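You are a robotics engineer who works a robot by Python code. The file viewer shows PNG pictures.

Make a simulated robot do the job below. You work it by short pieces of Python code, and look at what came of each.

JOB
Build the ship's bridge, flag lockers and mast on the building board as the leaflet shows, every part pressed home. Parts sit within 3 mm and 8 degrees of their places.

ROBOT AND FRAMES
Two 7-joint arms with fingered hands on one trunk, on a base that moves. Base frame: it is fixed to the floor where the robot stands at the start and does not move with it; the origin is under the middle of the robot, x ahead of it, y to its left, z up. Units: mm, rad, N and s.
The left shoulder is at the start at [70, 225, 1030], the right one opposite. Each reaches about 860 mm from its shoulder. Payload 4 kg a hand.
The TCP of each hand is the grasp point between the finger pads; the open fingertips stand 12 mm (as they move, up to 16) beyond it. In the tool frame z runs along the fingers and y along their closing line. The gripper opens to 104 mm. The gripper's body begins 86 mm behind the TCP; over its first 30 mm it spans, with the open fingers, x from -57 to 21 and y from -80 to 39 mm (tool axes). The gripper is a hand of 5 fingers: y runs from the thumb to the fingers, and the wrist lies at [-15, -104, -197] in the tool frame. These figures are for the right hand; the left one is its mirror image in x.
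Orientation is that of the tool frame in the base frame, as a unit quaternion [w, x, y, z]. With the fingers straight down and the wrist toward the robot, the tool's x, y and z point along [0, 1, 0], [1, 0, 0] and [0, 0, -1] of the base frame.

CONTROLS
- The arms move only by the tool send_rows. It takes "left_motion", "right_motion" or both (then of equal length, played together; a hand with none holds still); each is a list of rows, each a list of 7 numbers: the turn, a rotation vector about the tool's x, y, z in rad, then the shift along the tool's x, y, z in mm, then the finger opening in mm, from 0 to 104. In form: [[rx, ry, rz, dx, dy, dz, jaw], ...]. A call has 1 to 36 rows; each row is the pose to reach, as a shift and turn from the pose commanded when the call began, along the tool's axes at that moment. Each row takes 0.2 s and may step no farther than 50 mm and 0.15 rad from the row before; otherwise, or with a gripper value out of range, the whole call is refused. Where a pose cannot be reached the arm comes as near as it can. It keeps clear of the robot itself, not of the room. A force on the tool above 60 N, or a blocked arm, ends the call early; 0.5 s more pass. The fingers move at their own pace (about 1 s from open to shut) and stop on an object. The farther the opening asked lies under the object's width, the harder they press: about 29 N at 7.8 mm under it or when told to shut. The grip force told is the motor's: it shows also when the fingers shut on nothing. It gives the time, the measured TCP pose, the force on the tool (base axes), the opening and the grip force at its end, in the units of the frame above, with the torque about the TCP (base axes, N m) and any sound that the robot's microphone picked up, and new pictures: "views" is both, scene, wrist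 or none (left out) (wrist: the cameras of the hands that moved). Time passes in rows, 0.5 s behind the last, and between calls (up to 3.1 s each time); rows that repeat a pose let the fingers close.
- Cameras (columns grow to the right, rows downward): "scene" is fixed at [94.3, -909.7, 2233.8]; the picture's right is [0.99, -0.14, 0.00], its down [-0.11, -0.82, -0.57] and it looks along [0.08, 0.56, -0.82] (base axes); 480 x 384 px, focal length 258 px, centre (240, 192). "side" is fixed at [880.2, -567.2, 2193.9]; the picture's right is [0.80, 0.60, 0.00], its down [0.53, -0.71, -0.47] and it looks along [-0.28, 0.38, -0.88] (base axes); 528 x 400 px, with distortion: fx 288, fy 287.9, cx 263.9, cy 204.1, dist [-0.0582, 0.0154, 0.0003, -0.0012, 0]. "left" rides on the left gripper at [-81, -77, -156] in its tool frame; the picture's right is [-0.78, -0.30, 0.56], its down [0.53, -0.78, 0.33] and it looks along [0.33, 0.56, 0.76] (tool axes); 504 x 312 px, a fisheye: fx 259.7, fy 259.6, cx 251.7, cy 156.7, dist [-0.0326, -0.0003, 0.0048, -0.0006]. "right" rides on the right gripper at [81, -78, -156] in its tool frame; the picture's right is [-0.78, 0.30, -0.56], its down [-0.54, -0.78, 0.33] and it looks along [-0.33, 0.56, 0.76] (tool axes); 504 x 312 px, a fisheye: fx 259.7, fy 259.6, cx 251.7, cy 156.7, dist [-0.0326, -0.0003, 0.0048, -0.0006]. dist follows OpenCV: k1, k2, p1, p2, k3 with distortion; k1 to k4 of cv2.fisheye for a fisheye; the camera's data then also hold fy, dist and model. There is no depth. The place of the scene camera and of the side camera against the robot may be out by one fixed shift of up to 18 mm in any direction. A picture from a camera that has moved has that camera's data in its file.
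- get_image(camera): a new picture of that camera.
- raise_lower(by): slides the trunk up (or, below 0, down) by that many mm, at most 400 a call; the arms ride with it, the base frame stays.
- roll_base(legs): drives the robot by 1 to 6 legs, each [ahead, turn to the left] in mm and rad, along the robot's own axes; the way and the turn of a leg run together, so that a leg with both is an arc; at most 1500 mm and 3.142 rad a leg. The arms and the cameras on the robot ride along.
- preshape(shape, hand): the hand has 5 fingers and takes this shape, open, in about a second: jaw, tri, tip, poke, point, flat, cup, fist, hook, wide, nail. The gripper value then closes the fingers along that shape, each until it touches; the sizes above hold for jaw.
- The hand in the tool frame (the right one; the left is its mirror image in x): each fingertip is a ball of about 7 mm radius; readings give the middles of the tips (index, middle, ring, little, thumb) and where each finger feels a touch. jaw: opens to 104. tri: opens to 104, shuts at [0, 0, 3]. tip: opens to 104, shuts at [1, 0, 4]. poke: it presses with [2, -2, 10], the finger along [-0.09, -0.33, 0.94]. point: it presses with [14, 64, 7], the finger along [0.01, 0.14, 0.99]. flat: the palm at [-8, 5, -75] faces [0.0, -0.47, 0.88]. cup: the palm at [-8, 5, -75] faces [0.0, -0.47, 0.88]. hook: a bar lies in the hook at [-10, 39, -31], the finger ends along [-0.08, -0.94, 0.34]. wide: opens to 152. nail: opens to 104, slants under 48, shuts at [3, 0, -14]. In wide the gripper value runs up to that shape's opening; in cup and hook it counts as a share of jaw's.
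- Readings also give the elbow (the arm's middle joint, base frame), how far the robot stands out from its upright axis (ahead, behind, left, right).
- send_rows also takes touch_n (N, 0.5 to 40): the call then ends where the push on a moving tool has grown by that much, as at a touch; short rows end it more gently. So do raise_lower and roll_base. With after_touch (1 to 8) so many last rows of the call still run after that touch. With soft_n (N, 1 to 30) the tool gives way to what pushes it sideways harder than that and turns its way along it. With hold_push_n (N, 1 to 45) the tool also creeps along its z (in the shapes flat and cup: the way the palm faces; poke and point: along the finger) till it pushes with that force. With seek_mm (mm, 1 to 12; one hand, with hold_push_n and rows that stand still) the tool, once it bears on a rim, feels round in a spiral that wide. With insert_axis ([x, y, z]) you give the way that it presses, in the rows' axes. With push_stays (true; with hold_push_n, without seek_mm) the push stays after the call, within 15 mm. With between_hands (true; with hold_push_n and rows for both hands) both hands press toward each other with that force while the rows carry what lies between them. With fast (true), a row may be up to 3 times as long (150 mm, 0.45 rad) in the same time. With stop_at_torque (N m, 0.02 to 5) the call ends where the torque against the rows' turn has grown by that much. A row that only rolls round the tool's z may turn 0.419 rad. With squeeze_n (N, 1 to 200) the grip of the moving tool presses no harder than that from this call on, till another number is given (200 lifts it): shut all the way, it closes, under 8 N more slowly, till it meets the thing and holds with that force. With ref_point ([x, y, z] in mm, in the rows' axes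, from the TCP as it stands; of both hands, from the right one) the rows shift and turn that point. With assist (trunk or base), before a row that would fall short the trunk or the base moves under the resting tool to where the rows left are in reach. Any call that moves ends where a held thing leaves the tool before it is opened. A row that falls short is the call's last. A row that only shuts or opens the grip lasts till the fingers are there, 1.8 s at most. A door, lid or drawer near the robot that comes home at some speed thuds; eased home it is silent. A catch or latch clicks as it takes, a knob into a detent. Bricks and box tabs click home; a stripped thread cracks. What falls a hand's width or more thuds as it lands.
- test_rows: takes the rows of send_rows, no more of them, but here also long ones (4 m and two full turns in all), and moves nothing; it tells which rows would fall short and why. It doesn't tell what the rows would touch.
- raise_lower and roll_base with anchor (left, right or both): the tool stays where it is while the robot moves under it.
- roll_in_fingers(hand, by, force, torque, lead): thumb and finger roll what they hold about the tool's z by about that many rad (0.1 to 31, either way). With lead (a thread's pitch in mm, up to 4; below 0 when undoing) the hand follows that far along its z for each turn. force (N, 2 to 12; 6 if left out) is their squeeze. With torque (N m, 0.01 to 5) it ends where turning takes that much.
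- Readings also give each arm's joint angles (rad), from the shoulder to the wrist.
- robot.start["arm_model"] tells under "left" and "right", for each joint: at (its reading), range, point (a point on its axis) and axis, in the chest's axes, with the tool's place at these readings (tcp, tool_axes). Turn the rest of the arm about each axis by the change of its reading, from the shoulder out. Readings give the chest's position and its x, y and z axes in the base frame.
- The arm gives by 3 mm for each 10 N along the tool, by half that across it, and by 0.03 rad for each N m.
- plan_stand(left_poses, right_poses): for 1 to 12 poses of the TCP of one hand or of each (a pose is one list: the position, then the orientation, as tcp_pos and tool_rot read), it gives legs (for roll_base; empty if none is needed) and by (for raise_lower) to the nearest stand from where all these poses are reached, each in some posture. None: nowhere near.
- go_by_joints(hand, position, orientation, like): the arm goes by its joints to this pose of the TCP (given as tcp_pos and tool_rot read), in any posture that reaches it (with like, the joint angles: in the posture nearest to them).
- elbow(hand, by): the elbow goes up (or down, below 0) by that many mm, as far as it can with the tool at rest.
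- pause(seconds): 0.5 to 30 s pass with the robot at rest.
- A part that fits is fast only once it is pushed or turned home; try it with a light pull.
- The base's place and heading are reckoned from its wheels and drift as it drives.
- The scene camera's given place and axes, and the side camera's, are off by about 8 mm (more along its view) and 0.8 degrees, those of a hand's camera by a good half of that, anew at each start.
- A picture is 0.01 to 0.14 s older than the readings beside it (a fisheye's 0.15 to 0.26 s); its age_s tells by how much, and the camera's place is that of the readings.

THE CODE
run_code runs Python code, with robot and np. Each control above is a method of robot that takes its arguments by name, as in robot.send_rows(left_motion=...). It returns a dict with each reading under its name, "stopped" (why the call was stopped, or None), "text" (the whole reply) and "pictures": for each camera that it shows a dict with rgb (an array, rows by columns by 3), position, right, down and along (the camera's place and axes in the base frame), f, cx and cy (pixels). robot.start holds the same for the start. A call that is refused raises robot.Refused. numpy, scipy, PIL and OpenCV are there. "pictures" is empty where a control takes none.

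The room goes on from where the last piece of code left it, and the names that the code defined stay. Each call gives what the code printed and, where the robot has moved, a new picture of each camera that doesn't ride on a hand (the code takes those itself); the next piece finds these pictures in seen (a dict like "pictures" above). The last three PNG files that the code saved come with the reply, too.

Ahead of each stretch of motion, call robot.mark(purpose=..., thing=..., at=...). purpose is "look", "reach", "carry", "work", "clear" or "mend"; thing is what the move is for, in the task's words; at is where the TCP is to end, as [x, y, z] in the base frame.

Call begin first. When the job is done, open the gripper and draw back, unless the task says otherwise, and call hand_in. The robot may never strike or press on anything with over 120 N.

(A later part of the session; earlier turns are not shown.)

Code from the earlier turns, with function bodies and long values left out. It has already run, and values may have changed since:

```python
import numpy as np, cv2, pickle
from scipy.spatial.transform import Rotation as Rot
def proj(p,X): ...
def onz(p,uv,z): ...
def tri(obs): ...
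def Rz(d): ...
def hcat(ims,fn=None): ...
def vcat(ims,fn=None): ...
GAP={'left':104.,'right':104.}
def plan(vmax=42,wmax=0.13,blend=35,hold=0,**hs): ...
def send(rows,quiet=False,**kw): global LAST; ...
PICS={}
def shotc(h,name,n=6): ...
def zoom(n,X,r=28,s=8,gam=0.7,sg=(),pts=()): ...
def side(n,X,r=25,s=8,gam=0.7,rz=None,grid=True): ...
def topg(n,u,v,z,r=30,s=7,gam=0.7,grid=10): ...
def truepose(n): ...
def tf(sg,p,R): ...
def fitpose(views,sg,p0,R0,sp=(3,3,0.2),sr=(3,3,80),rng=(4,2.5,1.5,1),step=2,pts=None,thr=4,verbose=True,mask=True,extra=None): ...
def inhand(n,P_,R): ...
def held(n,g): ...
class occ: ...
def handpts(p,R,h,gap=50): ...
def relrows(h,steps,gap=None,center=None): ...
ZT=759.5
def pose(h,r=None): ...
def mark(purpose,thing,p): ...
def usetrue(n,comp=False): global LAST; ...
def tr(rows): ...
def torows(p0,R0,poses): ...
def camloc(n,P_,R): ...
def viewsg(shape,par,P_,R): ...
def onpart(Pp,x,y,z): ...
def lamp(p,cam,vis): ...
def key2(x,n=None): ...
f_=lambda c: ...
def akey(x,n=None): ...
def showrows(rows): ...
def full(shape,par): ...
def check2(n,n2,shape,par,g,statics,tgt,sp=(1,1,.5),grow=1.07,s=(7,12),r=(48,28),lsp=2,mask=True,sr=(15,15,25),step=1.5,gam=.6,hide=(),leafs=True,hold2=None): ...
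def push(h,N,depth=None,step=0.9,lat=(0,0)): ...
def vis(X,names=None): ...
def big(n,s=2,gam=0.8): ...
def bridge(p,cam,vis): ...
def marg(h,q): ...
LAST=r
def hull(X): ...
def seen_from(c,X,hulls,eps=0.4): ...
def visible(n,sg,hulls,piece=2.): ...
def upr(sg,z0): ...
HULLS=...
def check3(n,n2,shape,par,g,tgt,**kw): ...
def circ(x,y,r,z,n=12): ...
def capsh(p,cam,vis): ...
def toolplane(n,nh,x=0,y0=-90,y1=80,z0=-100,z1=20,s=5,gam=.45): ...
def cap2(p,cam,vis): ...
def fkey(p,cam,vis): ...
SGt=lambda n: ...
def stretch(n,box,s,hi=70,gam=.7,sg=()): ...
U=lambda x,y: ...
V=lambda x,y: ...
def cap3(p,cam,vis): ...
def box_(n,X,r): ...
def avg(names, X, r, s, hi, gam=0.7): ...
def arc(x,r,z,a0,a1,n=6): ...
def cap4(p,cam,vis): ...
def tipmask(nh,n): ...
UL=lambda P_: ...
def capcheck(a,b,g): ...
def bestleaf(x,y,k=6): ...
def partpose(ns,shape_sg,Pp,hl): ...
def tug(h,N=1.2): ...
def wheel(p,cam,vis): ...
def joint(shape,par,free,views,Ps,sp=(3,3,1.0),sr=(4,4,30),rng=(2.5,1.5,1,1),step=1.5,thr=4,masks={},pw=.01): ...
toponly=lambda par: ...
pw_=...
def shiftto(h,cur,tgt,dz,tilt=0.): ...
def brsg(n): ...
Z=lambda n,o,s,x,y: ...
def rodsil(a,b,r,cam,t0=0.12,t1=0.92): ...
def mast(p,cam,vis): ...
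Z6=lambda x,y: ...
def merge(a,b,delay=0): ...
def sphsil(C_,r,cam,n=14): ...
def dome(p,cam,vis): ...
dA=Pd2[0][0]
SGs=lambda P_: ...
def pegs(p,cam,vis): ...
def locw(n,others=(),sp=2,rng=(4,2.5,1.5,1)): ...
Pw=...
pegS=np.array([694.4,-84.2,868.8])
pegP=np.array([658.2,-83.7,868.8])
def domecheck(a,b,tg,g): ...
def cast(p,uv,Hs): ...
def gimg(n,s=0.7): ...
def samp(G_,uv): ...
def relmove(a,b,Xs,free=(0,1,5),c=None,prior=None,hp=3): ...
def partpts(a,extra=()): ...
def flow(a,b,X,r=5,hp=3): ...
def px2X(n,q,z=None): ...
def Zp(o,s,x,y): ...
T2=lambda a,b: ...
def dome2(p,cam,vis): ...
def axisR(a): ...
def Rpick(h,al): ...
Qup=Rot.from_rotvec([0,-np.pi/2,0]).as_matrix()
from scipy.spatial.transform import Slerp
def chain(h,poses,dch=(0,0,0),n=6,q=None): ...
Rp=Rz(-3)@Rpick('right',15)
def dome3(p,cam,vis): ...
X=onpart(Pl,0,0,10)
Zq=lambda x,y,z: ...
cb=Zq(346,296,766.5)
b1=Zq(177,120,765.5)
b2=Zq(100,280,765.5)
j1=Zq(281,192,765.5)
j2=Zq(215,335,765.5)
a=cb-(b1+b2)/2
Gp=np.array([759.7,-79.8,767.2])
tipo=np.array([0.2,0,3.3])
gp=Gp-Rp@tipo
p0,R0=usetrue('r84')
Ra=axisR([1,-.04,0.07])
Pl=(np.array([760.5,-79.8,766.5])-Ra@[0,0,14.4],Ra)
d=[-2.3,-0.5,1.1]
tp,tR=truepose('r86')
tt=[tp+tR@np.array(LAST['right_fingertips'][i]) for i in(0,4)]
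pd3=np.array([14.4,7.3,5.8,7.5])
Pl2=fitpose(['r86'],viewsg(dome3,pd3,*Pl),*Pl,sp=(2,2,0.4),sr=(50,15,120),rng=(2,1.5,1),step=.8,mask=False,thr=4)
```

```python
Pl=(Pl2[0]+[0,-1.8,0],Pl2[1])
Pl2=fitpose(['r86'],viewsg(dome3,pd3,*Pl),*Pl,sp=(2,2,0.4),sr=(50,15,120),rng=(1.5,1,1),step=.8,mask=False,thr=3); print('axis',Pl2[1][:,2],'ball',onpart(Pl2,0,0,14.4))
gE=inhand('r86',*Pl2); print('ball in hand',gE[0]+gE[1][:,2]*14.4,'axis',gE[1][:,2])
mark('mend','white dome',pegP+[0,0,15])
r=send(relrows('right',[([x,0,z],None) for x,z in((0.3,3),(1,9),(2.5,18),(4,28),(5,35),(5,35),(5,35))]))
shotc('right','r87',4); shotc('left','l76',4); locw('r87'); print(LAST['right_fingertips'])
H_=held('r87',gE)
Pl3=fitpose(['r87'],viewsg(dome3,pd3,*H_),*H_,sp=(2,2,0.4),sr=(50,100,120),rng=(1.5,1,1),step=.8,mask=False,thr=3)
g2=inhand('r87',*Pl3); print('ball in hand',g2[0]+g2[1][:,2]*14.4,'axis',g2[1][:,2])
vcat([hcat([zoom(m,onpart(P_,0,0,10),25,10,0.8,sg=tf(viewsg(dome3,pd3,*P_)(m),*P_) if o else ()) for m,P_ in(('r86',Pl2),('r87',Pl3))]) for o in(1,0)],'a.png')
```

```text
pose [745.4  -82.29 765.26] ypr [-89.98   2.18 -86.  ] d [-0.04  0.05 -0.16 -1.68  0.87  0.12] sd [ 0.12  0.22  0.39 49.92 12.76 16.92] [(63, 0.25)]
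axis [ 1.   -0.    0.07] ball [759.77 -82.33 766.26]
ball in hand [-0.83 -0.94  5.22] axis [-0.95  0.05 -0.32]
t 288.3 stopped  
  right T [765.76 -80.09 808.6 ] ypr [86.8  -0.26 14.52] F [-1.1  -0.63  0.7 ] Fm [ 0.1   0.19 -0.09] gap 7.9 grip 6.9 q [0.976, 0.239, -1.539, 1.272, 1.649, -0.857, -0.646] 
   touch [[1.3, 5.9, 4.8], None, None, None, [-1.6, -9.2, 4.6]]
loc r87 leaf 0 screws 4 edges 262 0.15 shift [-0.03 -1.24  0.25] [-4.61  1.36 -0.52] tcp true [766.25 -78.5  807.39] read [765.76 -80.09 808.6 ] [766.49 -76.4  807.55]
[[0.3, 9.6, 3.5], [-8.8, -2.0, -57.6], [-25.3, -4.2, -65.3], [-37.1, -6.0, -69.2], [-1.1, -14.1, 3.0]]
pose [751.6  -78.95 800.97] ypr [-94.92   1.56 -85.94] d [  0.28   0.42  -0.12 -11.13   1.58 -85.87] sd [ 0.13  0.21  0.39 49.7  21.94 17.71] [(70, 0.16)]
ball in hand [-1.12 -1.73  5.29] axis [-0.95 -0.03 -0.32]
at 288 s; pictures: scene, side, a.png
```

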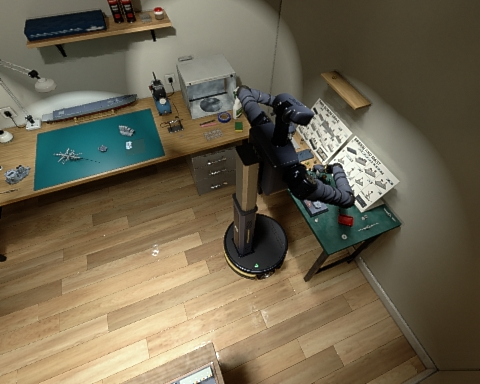

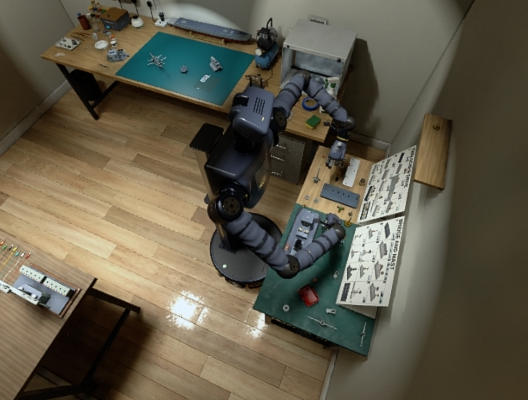

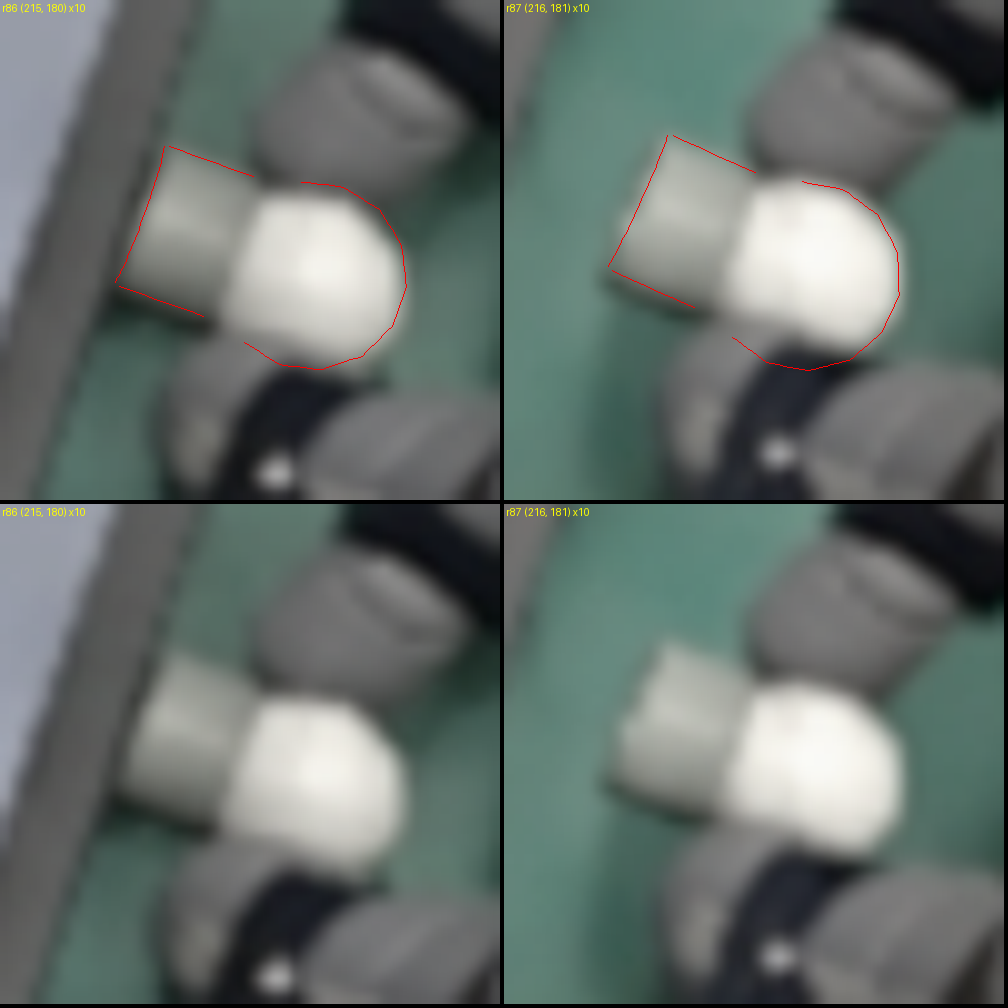

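```python
def hsph(h,g,shape='tri'):
    g=max(g,8); S2=[]
    def chainS(pts,rs,k=3):
        for (a,ra),(b,rb) in zip(zip(pts[:-1],rs[:-1]),zip(pts[1:],rs[1:])):
            for t in np.linspace(0,1,k,endpoint=False): S2.append(np.r_[np.array(a)*(1-t)+np.array(b)*t,ra*(1-t)+rb*t])
        S2.append(np.r_[pts[-1],rs[-1]])
    xi=9 if shape=='tri' else 0.5
    chainS([(xi,g/2+7,4),(xi*.7+3.5,g*.42+20,-10),(10,g*.25+36,-32),(12,46,-76)],[7.5,8,9,12])
    if shape=='tri': chainS([(-9,g/2+7,4),(-9.5,g*.42+22,-11),(-10,g*.25+39,-35),(-10,47,-80)],[7.5,8,9,12])
    else: chainS([(-10,-4,-46),(-10,12,-27),(-10,30,-34),(-10,47,-80)],[7.5,8,9,12])
    chainS([(-25,-7,-55),(-26,3,-36),(-28,22,-37),(-29,42,-82)],[7.5,8,9,11]); chainS([(-36,-7,-62),(-40,2,-45),(-44,16,-44),(-46,34,-86)],[7,7.5,8.5,11])
    chainS([(0,-g/2-9,3),(0,-g*.42-22,-17),(1,-g*.22-34,-46),(0,-38,-88)],[9,10,15,23])
    for x in(2,-17,-36):
        for y,z in((28,-100),(0,-108),(-28,-120),(-52,-138)): S2.append(np.array([x,y,z,22.]))
    S2+= [np.array([-15,-80,-165,36.]),np.array([-15,-104,-197,46.]),np.array([81,-78,-160,24.]),np.array([48,-86,-172,20.])]
    S2=np.array(S2); 
    if h=='left': S2[:,0]*=-1
    return S2
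def sdH(X,H): return (X@H[:,:3].T+H[:,3]).max(1)
BOARD=hull(np.array([[u,v,z] for u in(608,744) for v in(-345,-10) for z in(755,776)],float)); DECKH=hull(np.array([[u,v,z] for u in(620,731) for v in(-335,-19) for z in(770,793.4)],float))
def rowposes(h,rows):
    p0,R0=pose(h); return [(p0+R0@np.array(w[3:6]),R0@Rot.from_rotvec(w[:3]).as_matrix(),w[6]) for w in rows[h+'_motion']]
def clearall(h,poses,shape='tri',obs=None,show=True):
    obs=obs or dict(zip(['fwd','aft','funnel','lockS','lockP','bridge','cap','wheel'],HULLS),board=BOARD,deck=DECKH); out=[]
    for p,R,g in poses:
        S2=hsph(h,g,shape); X=p+S2[:,:3]@R.T; ds={k:sdH(X,H)-S2[:,3] for k,H in obs.items()}; ds['table']=X[:,2]-ZT-S2[:,3]
        k=min(ds,key=lambda k:ds[k].min()); out.append((round(float(ds[k].min())),k,np.round(S2[ds[k].argmin(),:3]).astype(int).tolist()))
    if show:
        for (p,R,g),o in zip(poses,out): print(np.round(p),np.round(R[:,2],2),round(g),o)
    return out
gE=g2; aT=gE[1][:,2]; ballT=gE[0]+aT*14.4
def Rplace(b):
    R=Qup@Rpick('right',15); R=axisR(R@aT).T@R; z=R[:,2]; return Rz(b-np.degrees(np.arctan2(z[1],z[0])))@R
Rq=Rplace(10); print(Rq@aT,Rq)
hp=pegP+[0,0,15]-Rq@gE[0]; print(hp)
p0,R0=pose('right'); Rm=Slerp([0,1],Rot.from_matrix([R0,Rq]))
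rows=plan(right=[(np.array([768,-82,870.]),Rm(0.05).as_matrix(),0),(np.array([745,-84,930.]),Rm(0.35).as_matrix(),0),(np.array([675,-86,925.]),Rm(0.9).as_matrix(),0),(hp,Rq,0)],hold=2,blend=30,vmax=30,wmax=0.12)
clearall('right',rowposes('right',rows),'tip'); ok=tr(rows)
```

```text
[-0. -0.  1.] [[-0.31 -0.18  0.93]
 [-0.09  0.98  0.16]
 [-0.95 -0.03 -0.32]]
[652.6  -82.97 898.77]
[766. -81. 825.] [-0.23  0.02 -0.97] 0 (25, 'deck', [0, -13, 3])
[767. -81. 853.] [-0.2   0.02 -0.98] 0 (48, 'deck', [0, -13, 3])
[765. -82. 878.] [-0.12  0.02 -0.99] 0 (49, 'wheel', [8, 33, -25])
[759. -83. 894.] [ 0.    0.03 -1.  ] 0 (43, 'wheel', [4, 23, -10])
[753. -83. 910.] [ 0.12  0.03 -0.99] 0 (40, 'wheel', [0, -13, 3])
[746. -84. 926.] [ 0.24  0.04 -0.97] 0 (53, 'wheel', [0, -13, 3])
[737. -84. 929.] [ 0.36  0.05 -0.93] 0 (55, 'wheel', [0, -13, 3])
[727. -85. 929.] [ 0.47  0.06 -0.88] 0 (51, 'wheel', [0, -13, 3])
[717. -85. 928.] [ 0.57  0.08 -0.82] 0 (48, 'wheel', [0, -13, 3])
[706. -85. 927.] [ 0.66  0.09 -0.75] 0 (45, 'wheel', [0, -13, 3])
[696. -85. 926.] [ 0.74  0.11 -0.66] 0 (42, 'wheel', [0, -13, 3])
[686. -86. 926.] [ 0.82  0.12 -0.56] 0 (40, 'wheel', [0, -13, 3])
[674. -86. 923.] [ 0.88  0.14 -0.46] 0 (36, 'wheel', [0, -13, 3])
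[661. -84. 908.] [ 0.92  0.16 -0.37] 0 (23, 'wheel', [0, -13, 3])
[653. -83. 899.] [ 0.93  0.16 -0.32] 0 (16, 'wheel', [0, -13, 3])
[653. -83. 899.] [ 0.93  0.16 -0.32] 0 (16, 'wheel', [0, -13, 3])
[653. -83. 899.] [ 0.93  0.16 -0.32] 0 (16, 'wheel', [0, -13, 3])
17 rows; every row is in reach
at 288 s; pictures: scene, side
```

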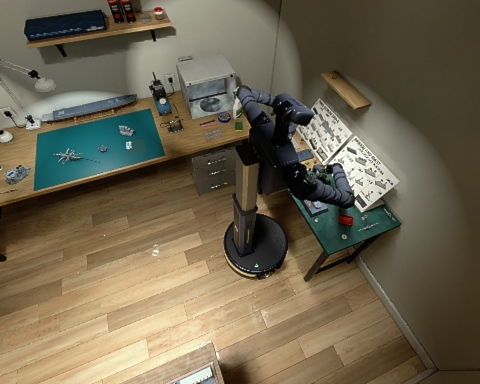

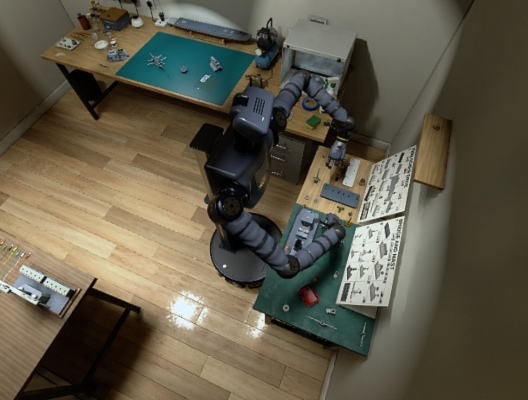

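```python
r=send(rows); shotc('right','r88',4); shotc('left','l77',4); print(LAST['right_fingertips'])
hcat([big('r88',2),zoom('l77',pegP+[0,0,20],30,10,0.7)],'a.png')
```

```text
t 291.8 stopped  
  right T [652.06 -84.02 897.4 ] ypr [100.94   1.66 -71.14] F [ 0.04 -0.63 -0.1 ] Fm [-0.51  0.22  0.1 ] gap 7.9 grip 6.7 q [0.628, 0.469, -1.909, 2.133, -0.838, -1.009, 0.086] 
   touch [[1.1, 5.4, 4.5], None, None, None, [-1.0, -9.5, 5.1]]
[[0.3, 9.6, 3.5], [-8.8, -2.0, -57.6], [-25.3, -4.2, -65.3], [-37.1, -6.0, -69.2], [0.1, -13.6, 2.1]]
at 292 s; pictures: scene, side, a.png
```

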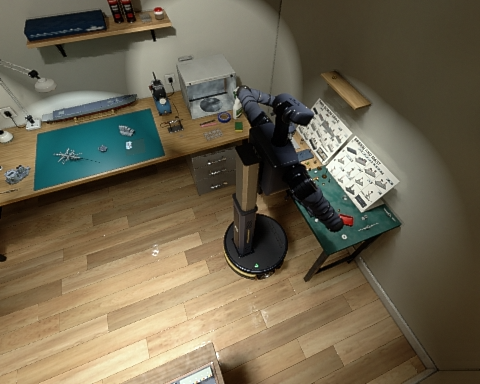

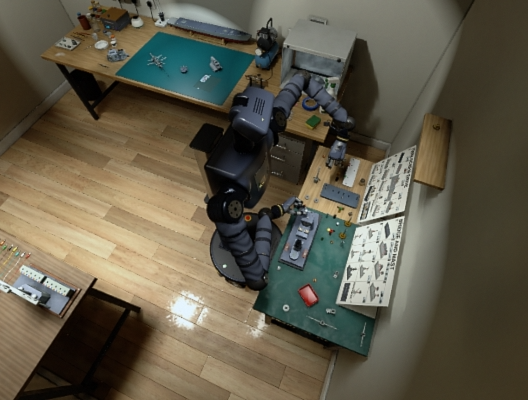

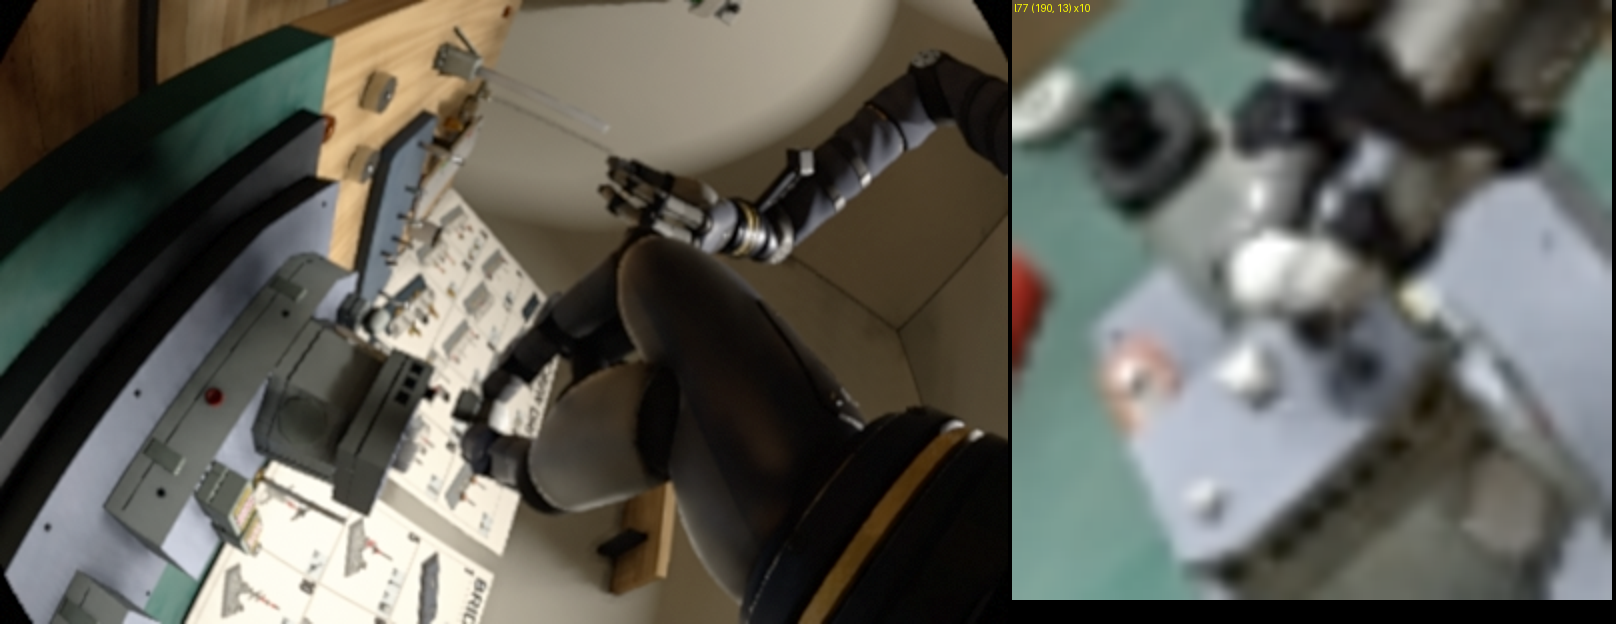

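```python
locw('r88',sp=3,rng=(5,3,2,1)); locw('l77',['r88'])
H_=held('r88',gE); print('held',H_[0]-pegP,H_[1][:,2])
Pq=fitpose(['r88'],viewsg(dome3,pd3,*H_),*H_,sp=(1,1,1),sr=(80,80,10),rng=(1.5,1,1),step=.8,mask=False,thr=3); print(Pq[0]-pegP,Pq[1][:,2],inhand('r88',*Pq)[0],gE[0])
hp_=handpts(*truepose('r88'),'right',8)
with occ('l77',*hp_[:2]): Pw2=fitpose(['r84','r88','l77'],viewsg(wheel,pw_,*Pw),*Pw,sp=(1.5,1.5,1.5),sr=(10,10,25),rng=(2.5,1.5,1),step=1.5)
X=pegP+[0,0,14]
vcat([hcat([zoom(m,X,r_,s_,0.6,sg=np.vstack([tf(viewsg(dome3,pd3,*Pq)(m),*Pq),tf(viewsg(wheel,pw_,*Pw2)(m),*Pw2)]) if o else (),pts=[pegP+[0,0,5.2],pegP] if o else ()) for m,r_,s_ in(('r88',40,8),('l77',20,16))]) for o in(1,0)],'a.png')
```

```text
loc r88 leaf 6 screws 4 edges 217 0.12 shift [-1.95 -0.72 -0.97] [ 0.31 -0.98 -1.46] tcp true [651.86 -82.05 898.12] read [652.06 -84.02 897.4 ] [653.67 -81.06 898.9 ]
loc l77 leaf 4 screws 3 edges 86 0.14 shift [-1.62  0.   -0.17] [ 2.33 -1.13  0.27] tcp true [690.89 217.09 937.67] read [692.24 217.6  936.9 ] [692.3  216.67 937.94]
held [-0.79  0.97 14.34] [ 0. -0.  1.]
pose [657.85 -83.64 882.37] ypr [-77.68  -0.52   3.52] d [  0.44  -0.91  -0.77   3.15 -65.45  -0.08] sd [ 0.81  0.51  0.17 23.67 29.67 10.  ] [(46, 0.16)]
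[-0.35  0.06 13.57] [-0.06 -0.    1.  ] [13.19 -2.24 10.38] [12.52 -1.28  9.88]
pose [676.2  -97.51 853.03] ypr [ 0.1   0.91 -0.  ] d [-0.32  1.12  0.72  3.16 14.98  4.  ] sd [0.03 0.03 0.04 1.39 1.63 1.11] [(392, 0.13), (101, 0.31), (60, 0.25)]
at 292 s; pictures: a.png
```

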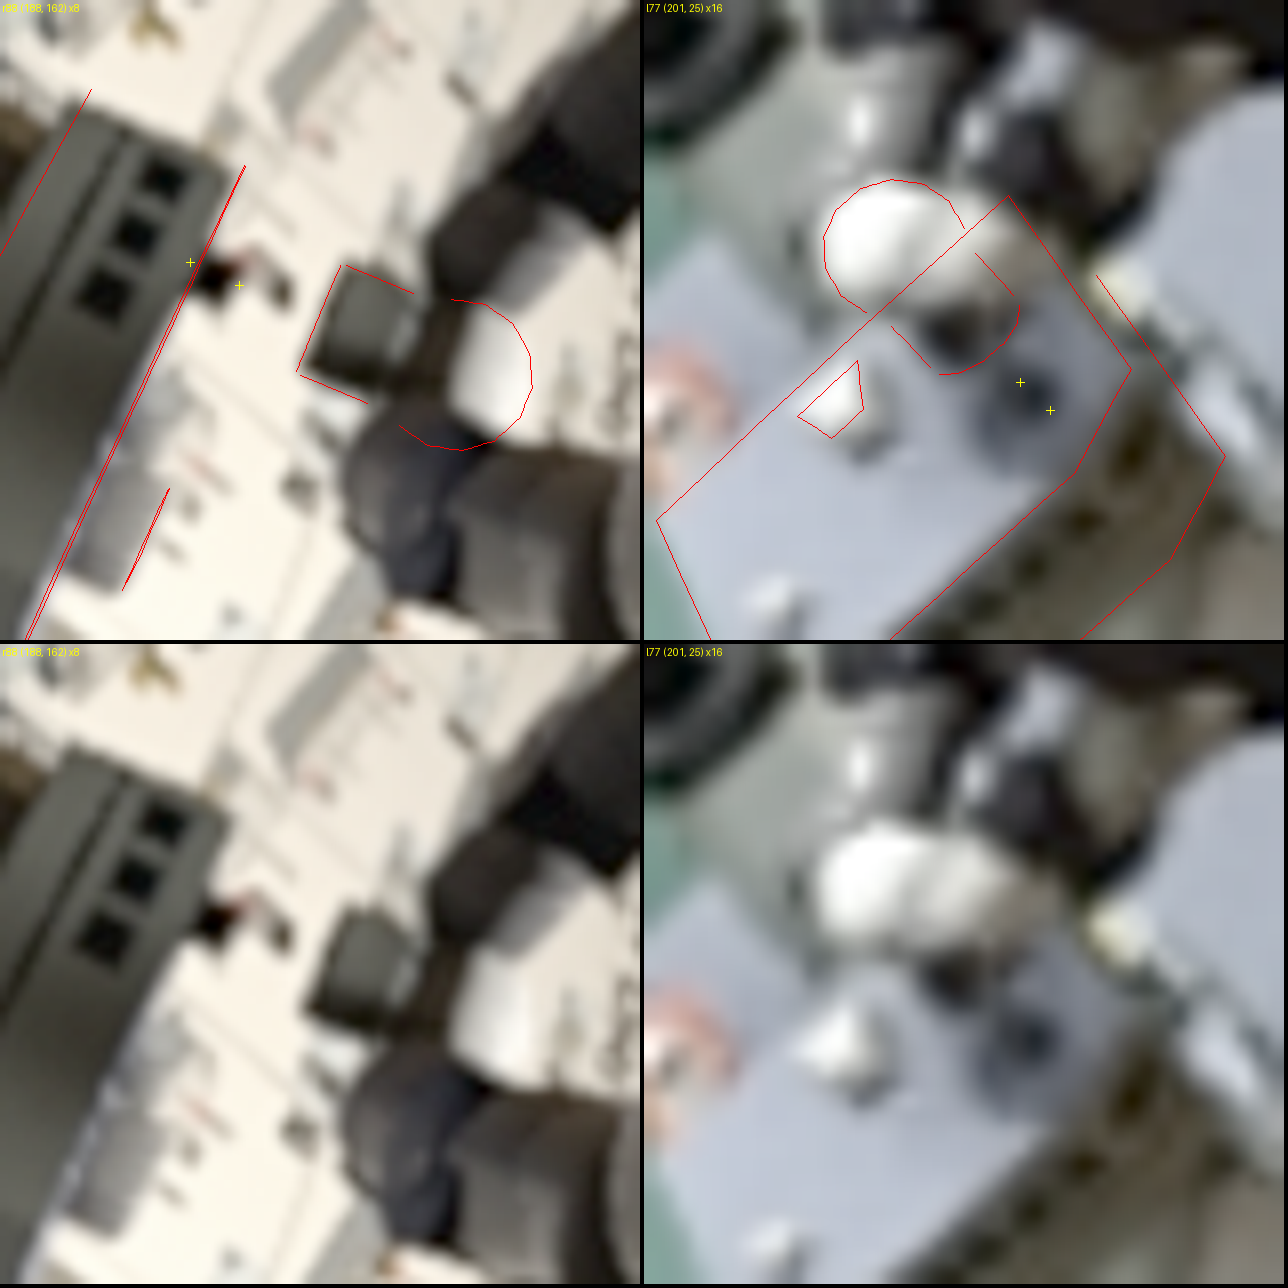

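```python
pa=Zp((106,77),12,183,638-508); pb=Zp((188,162),8,229,285)
print(tri([(PICS['r84'],pa),(PICS['r88'],pb)]))
print(tri([(PICS['r84'],Zp((167,103),12,528-340,634-508)),(PICS['r82'],proj(PICS['r82'],np.array([729.6,-128.2,766.]))),(PICS['l77'],Zp((201,25),16,775-644,598))]))
print(camloc('r88',pegP,np.eye(3)),camloc('l77',pegP,np.eye(3)))
hcat([side('r88',pegP+[0,0,14],20,18,0.7),side('l77',pegP+[0,0,14],20,18,0.7)],'a.png')
```

```text
(array([658.1 , -83.27, 873.09]), [array([0.1, 1.6]), array([ 0.9, -0.5])])
(array([693.78, -83.96, 875.26]), [array([-0.6, -0.5]), array([0.2, 0.1]), array([0. , 0.2])])
[-168.96 -110.59    4.59] [-46.85 385.7  231.8 ]
at 292 s; pictures: a.png
```

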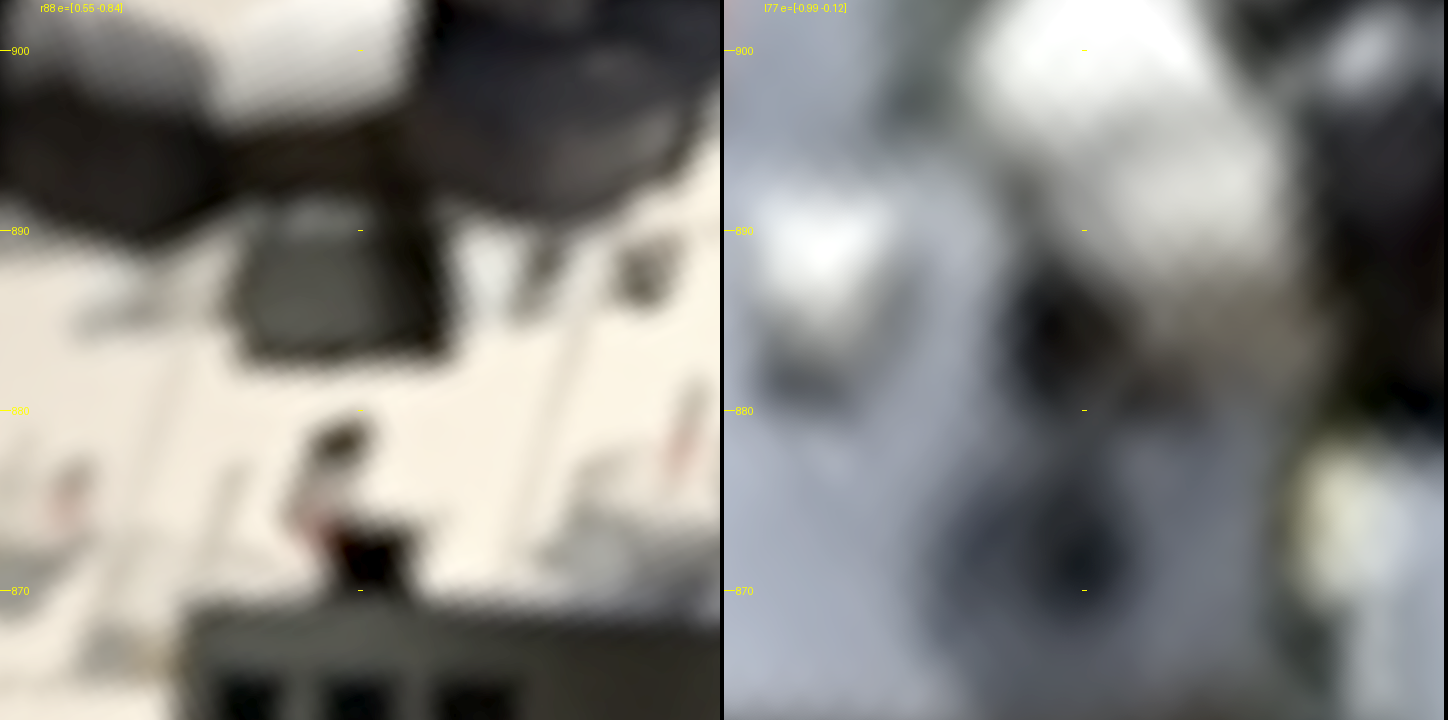

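```python
d=np.array([1.0,-0.9,-6.8])
r=send(relrows('right',[(d*[1,1,s],None) for s in(.35,.7,1,1,1)]))
shotc('right','r89',4); shotc('left','l78',4); locw('r89'); locw('l78',['r89'])
print(held('r89',gE)[0]-pegP)
hcat([side('r89',pegP+[0,0,10],20,18,0.7),side('l78',pegP+[0,0,10],20,18,0.7)],'a.png')
```

```text
t 292.9 stopped  
  right T [653.72 -83.64 890.9 ] ypr [100.91   1.64 -71.08] F [-0.08 -0.29  0.4 ] Fm [ 0.29 -0.12  0.05] gap 7.9 grip 7.1 q [0.623, 0.475, -1.908, 2.115, -0.852, -0.993, 0.103] 
   touch [[1.2, 6.0, 5.6], None, None, None, [-1.2, -9.4, 5.3]]
loc r89 leaf 6 screws 4 edges 209 0.1 shift [-2.56 -0.71 -2.36] [ 1.46 -0.85 -0.36] tcp true [653.25 -83.29 891.31] read [653.72 -83.64 890.9 ] [655.78 -82.46 893.38]
loc l78 leaf 4 screws 3 edges 82 0.12 shift [-1.54 -0.26  0.19] [ 2.77 -0.74  0.38] tcp true [690.97 216.99 937.98] read [692.24 217.6  937.  ] [692.35 216.76 937.96]
[ 0.6  -0.25  7.52]
at 293 s; pictures: scene, side, a.png
```

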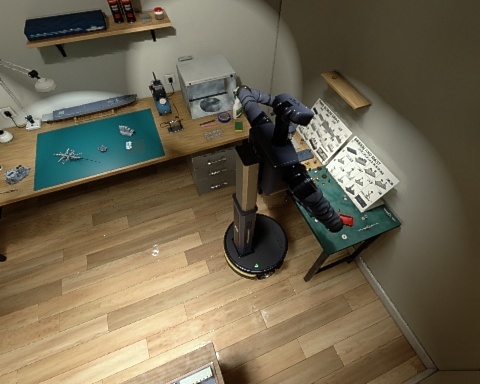

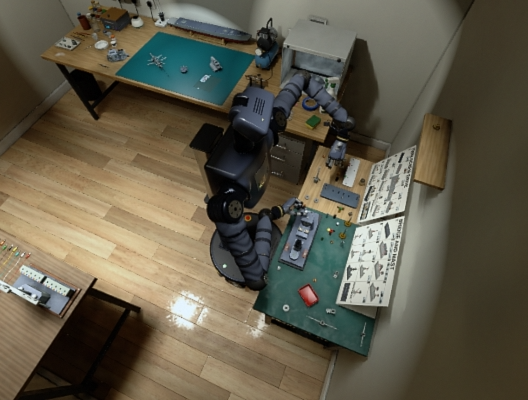

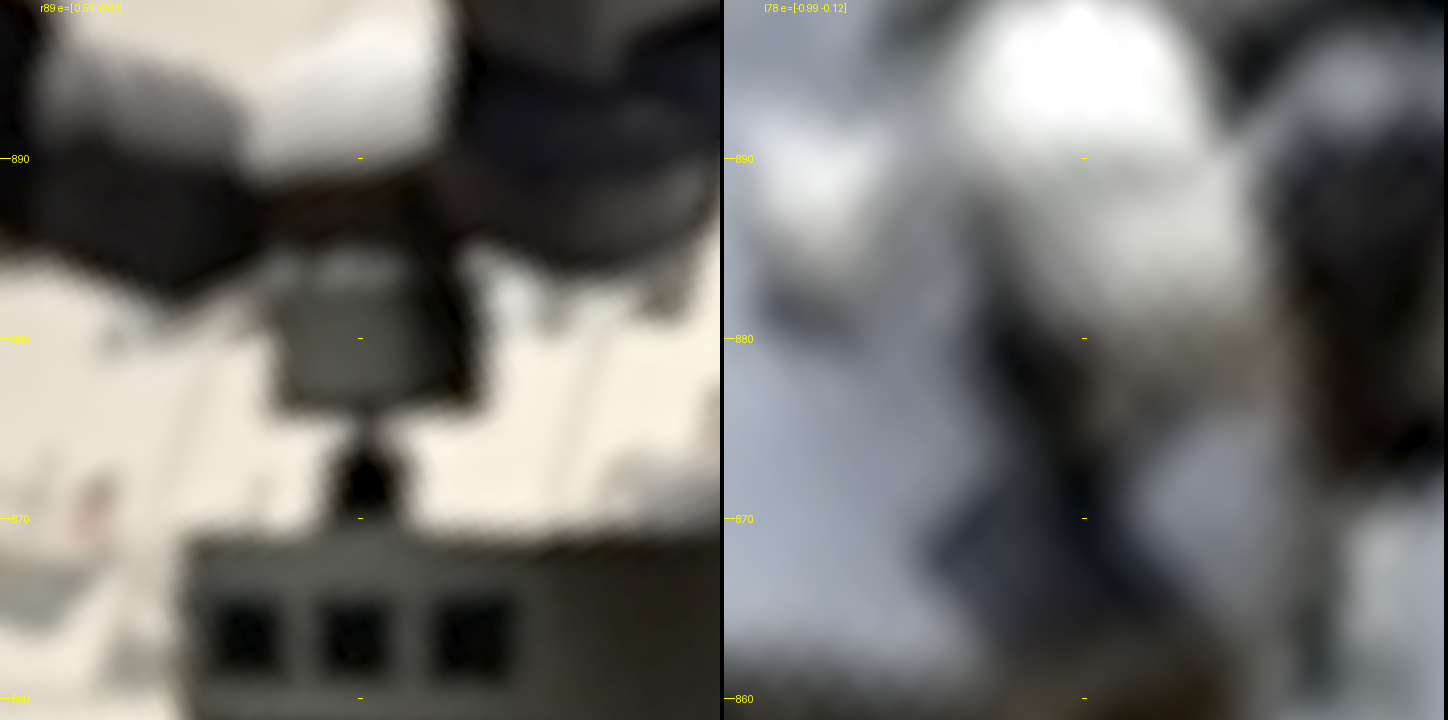

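```python
mark('work','white dome',pose('right')[0]+[0,0,-6.5])
zs=[0.4,0.9]+list(np.arange(2.0,6.1,1.0))+list(np.arange(6.7,11,0.7))
r=send(relrows('right',[([-0.2,0.75,-z],None) for z in zs]),touch_n=3.8)
shotc('right','r90',4); shotc('left','l79',4); locw('r90'); locw('l79',['r90'])
print(held('r90',gE)[0]-pegP)
hcat([side('r90',pegP+[0,0,10],20,18,0.7),side('l79',pegP+[0,0,10],20,18,0.7)],'a.png')
```

```text
t 295.6 stopped stopped in row 11 (right hand): the force on the tool changed by as much as was asked; the HEARD snap
  right T [652.23 -84.9  884.2 ] ypr [100.87   1.75 -71.12] F [-0.25 -0.55  2.  ] Fm  gap 7.8 grip 7.0 q [0.609, 0.471, -1.908, 2.093, -0.871, -0.983, 0.119] 
   touch [[0.9, 6.5, 5.4], None, None, None, [-1.2, -8.3, 4.5]]
loc r90 leaf 4 screws 4 edges 220 0.12 shift [-1.56 -0.99 -2.15] [-0.24 -1.29 -0.3 ] tcp true [652.65 -82.64 884.61] read [652.23 -84.9  884.2 ] [654.2  -81.61 886.57]
loc l79 leaf 4 screws 3 edges 80 0.14 shift [-1.29 -0.18 -0.07] [ 2.76 -0.73  0.27] tcp true [690.98 216.92 937.82] read [692.02 217.55 937.  ] [692.13 216.61 938.06]
[0.01 0.39 0.82]
at 296 s; pictures: scene, side, a.png
```

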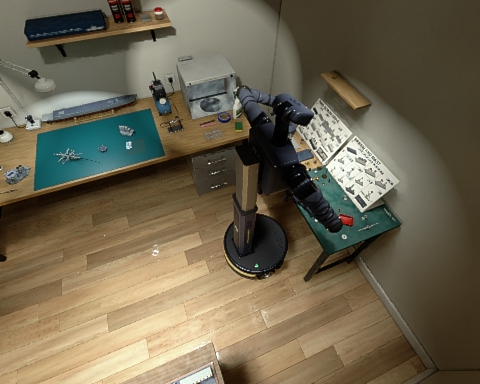

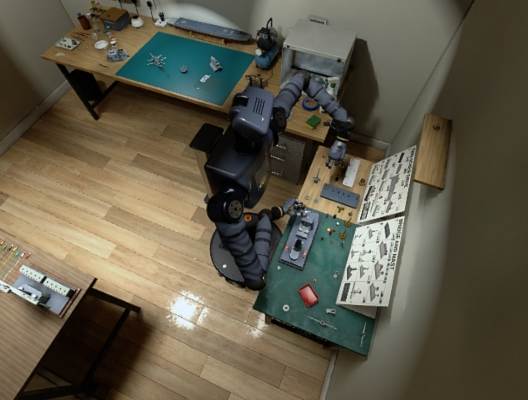

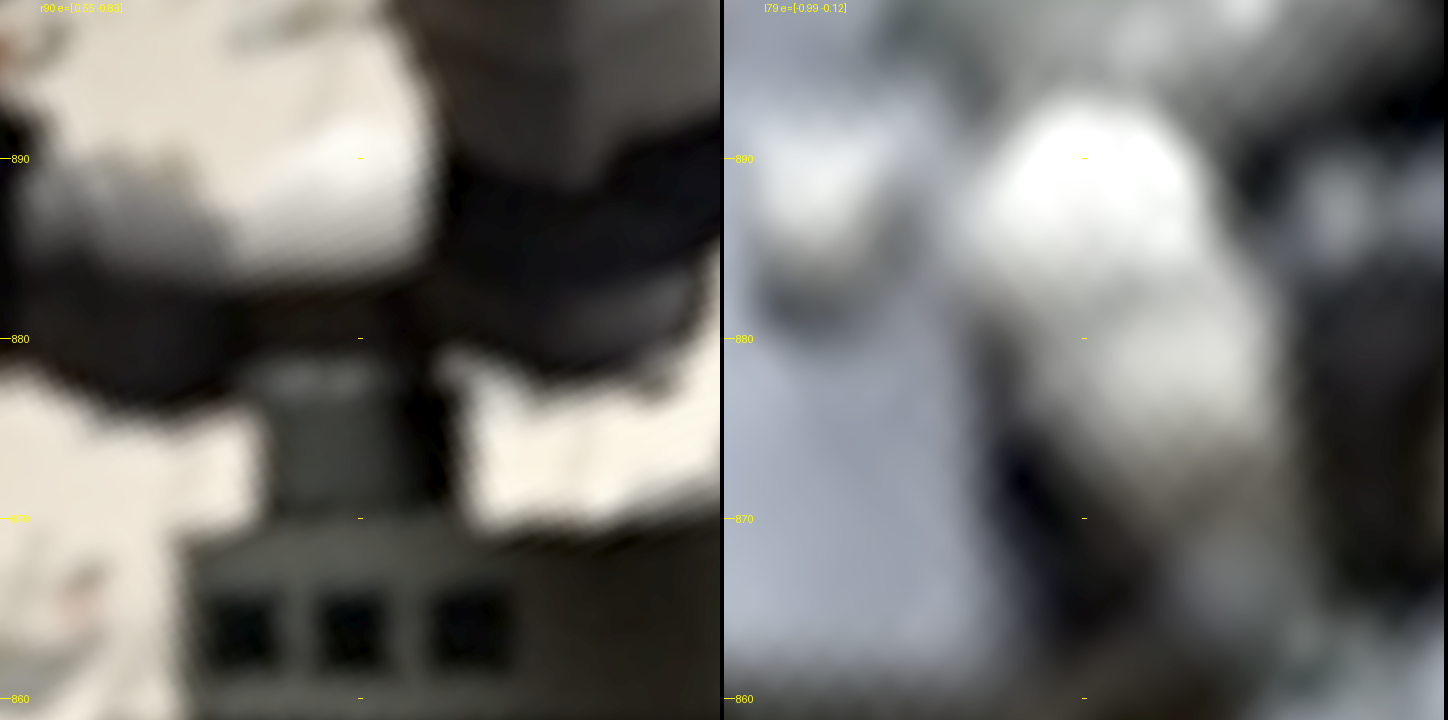

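```python
def cyl(u,v,r,z1,z0=ZT): return hull(np.array([[u+r*np.cos(a),v+r*np.sin(a),z] for a in np.arange(12)*np.pi/6 for z in(z0,z1)]))
OB=dict(zip(['fwd','aft','funnel','lockS','lockP','bridge','cap','wheel'],HULLS),board=BOARD,deck=DECKH)
OB['wheel']=hull(np.array([onpart(Pw,x,y,z) for x in(-28.2,28.2) for y in(-28.1,28.1) for z in(0,17)])); OB['key']=cyl(676.4,-104.5,6.5,876.5,869)
OB['domeP']=cyl(658.3,-83.5,7.3,891.5,869); OB['lamp']=cyl(677,-50.3,9,840,817)
OT=dict(tube=cyl(768.8,-5.9,7,802),spacer=cyl(808,8,7,785),g1=cyl(885,-4,20,775),s1=cyl(885,-4,3,846),g2=cyl(880,-83,20,775),s2=cyl(880,-83,3,846),prop=cyl(808,-80,22,772),hub=cyl(808,-80,7,785),cone=cyl(780,-137,7,786))
Rlean=lambda yaw,lam:Rz(yaw-90)@Rpick('right',-lam)
Ra_=Rlean(50,30); GA=np.array([dA[0],dA[1],ZT+14.2]); tipo=np.array([0,-1.5,3.5]); ga=GA-Ra_@tipo
p0,R0=usetrue('r90'); Rm=Slerp([0,1],Rot.from_matrix([R0,Ra_]))
GAP['right']=26
rows=plan(right=[(p0+[-3,0,28],Rm(0.05).as_matrix(),26),(np.array([715,-65,935.]),Rm(0.55).as_matrix(),26),(np.array([800,-38,890.]),Rm(0.95).as_matrix(),26),(ga+[-4,0,55],Ra_,26),(ga+[0,0,20],Ra_,26)],hold=2,blend=22,vmax=36)
rows['right_motion']=[[0,0,0,0,0,0,26]]*2+rows['right_motion']
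clearall('right',rowposes('right',rows)+[(ga,Ra_,26)],'tip',obs={**OB,**OT}); ok=tr(rows)
for o in chain('right',[(p0,R0),(np.array([715,-65,935.]),Rm(0.55).as_matrix()),(ga+[0,0,20],Ra_),(ga,Ra_),(np.array([790,-50,920.]),Ra_),(pegS+[0,0,18],Rlean(80,30))]): print(o)
```

```text
true r90 [652.65 -82.64 884.61] [100.88   1.6  -71.26]
[653. -83. 885.] [ 0.93  0.17 -0.32] 26 (1, 'key', [0, -22, 3])
[653. -83. 885.] [ 0.93  0.17 -0.32] 26 (1, 'key', [0, -22, 3])
[651. -83. 903.] [ 0.93  0.15 -0.34] 26 (4, 'domeP', [0, -22, 3])
[659. -80. 916.] [ 0.91  0.08 -0.4 ] 26 (14, 'domeP', [0, -22, 3])
[674. -76. 921.] [ 0.88  0.01 -0.47] 26 (18, 'domeP', [0, -22, 3])
[688. -72. 926.] [ 0.84 -0.06 -0.54] 26 (23, 'domeP', [0, -22, 3])
[703. -68. 931.] [ 0.78 -0.13 -0.61] 26 (27, 'domeP', [0, -22, 3])
[719. -64. 933.] [ 0.72 -0.18 -0.67] 26 (33, 'domeP', [0, -26, -4])
[743. -56. 920.] [ 0.64 -0.23 -0.73] 26 (34, 'domeP', [0, -35, -27])
[766. -49. 908.] [ 0.56 -0.27 -0.78] 26 (36, 'wheel', [0, -29, -10])
[790. -41. 895.] [ 0.47 -0.3  -0.83] 26 (41, 'wheel', [0, -35, -27])
[809. -35. 871.] [ 0.41 -0.32 -0.85] 26 (37, 'wheel', [1, -39, -60])
[823. -30. 840.] [ 0.39 -0.32 -0.86] 26 (34, 's1', [-28, 22, -37])
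[829. -29. 812.] [ 0.38 -0.32 -0.87] 26 (19, 'hub', [0, -22, 3])
[831. -29. 797.] [ 0.38 -0.32 -0.87] 26 (13, 'prop', [0, -22, 3])
[831. -29. 797.] [ 0.38 -0.32 -0.87] 26 (13, 'prop', [0, -22, 3])
[831. -29. 797.] [ 0.38 -0.32 -0.87] 26 (13, 'prop', [0, -22, 3])
[831. -29. 777.] [ 0.38 -0.32 -0.87] 26 (2, 'prop', [0, -26, -4])
17 rows; every row is in reach
(0.0, (4, 0.38), array([ 0.19,  0.13, -1.21,  2.11, -0.47, -1.23, -0.29]), array([ 471., -408.,  946.]))
(0.0, (2, 0.35), array([ 0.66, -0.05, -1.41,  1.32, -0.1 , -1.14,  0.45]), array([ 606., -348., 1011.]))
(0.0, (2, 0.34), array([ 0.63, -0.06, -1.41,  1.25, -0.14, -1.08,  0.47]), array([ 599., -344., 1006.]))
(0.0, (2, 0.37), array([ 0.9 ,  0.06, -1.5 ,  1.78,  0.13, -1.52,  0.54]), array([ 661., -384., 1064.]))
(0.0, (4, 0.39), array([ 0.43,  0.31, -1.27,  2.12,  0.07, -1.23, -0.14]), array([ 539., -466.,  980.]))
at 296 s; pictures: scene, side
```

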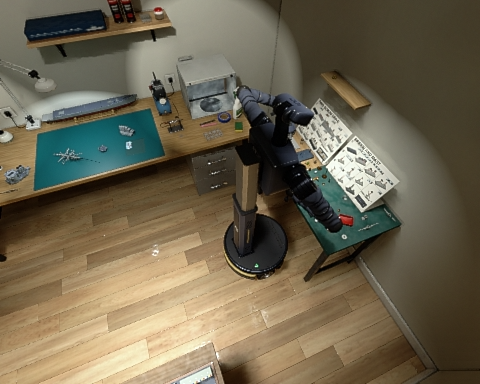

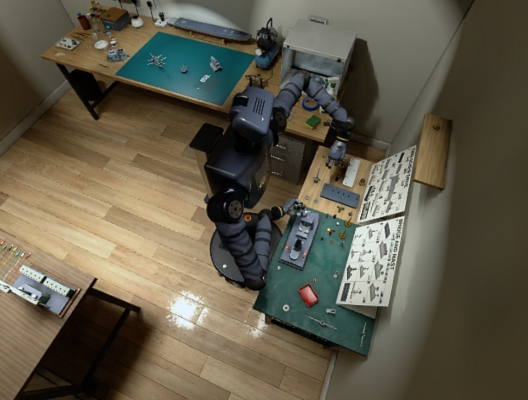

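```python
GAP['right']=25
rows=plan(right=[(p0+[-4,0,30],Rm(0.04).as_matrix(),25),(np.array([715,-65,938.]),Rm(0.55).as_matrix(),26),(np.array([805,-37,895.]),Rm(0.95).as_matrix(),26),(ga+[-2,0,55],Ra_,26),(ga+[0,0,20],Ra_,26)],hold=2,blend=16,vmax=36)
rows['right_motion']=[[0,0,0,0,0,0,25]]*2+rows['right_motion']
wr=ga+Ra_@[-15,-104,-197]; print(wr,ga+Ra_@[81,-78,-160],np.linalg.norm(wr-[658,-83.5,884]))
o=clearall('right',rowposes('right',rows),'tip',obs={**OB,**OT},show=False); print([x[:2] for x in o])
mark('reach','white dome',ga)
r=send(rows); shotc('right','r91',4); shotc('left','l80',4); locw('r91'); locw('l80',['r91'])
DA=(np.array([dA[0],dA[1],ZT]),np.eye(3)); tp,tR=truepose('r91'); tt=[tp+tR@np.array(LAST['right_fingertips'][i]) for i in(0,4)]
hcat([big('r91',2),zoom('r91',GA+[0,0,6],35,8,0.8,sg=tf(viewsg(dome3,pd3,*DA)('r91'),*DA),pts=tt)],'a.png'); zoom('l80',pegP+[10,0,10],30,10,0.7).save('b.png')
```

```text
[698.21 -53.35 954.84] [665.41   8.11 874.8 ] 86.85653231513054
[(1, 'key'), (1, 'key'), (4, 'domeP'), (16, 'domeP'), (20, 'domeP'), (25, 'domeP'), (30, 'domeP'), (36, 'domeP'), (38, 'domeP'), (40, 'wheel'), (45, 'wheel'), (41, 'wheel'), (32, 's1'), (19, 'hub'), (13, 'prop'), (13, 'prop'), (13, 'prop')]
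t 300.0 stopped  
  right T [830.46 -28.86 797.4 ] ypr [ 49.65   0.04 -30.19] F [ 0.19 -0.05  0.3 ] Fm [-0.19  0.13 -0.43] gap 23.6 grip 0.0 q [0.702, -0.04, -1.459, 1.323, -0.07, -1.147, 0.501] 
   touch None
loc r91 leaf 2 screws 1 edges 74 0.13 shift [-0.18 -0.87 -1.95] [ 0.8  -1.69 -1.95] tcp true [831.56 -29.68 796.38] read [830.46 -28.86 797.4 ] [831.65 -28.55 798.08]
loc l80 leaf 4 screws 2 edges 109 0.14 shift [-0.49  0.52  0.73] [ 2.94  0.13 -1.45] tcp true [691.62 217.75 938.33] read [692.17 217.72 936.8 ] [692.25 216.85 937.87]
at 300 s; pictures: scene, side, a.png, b.png
```

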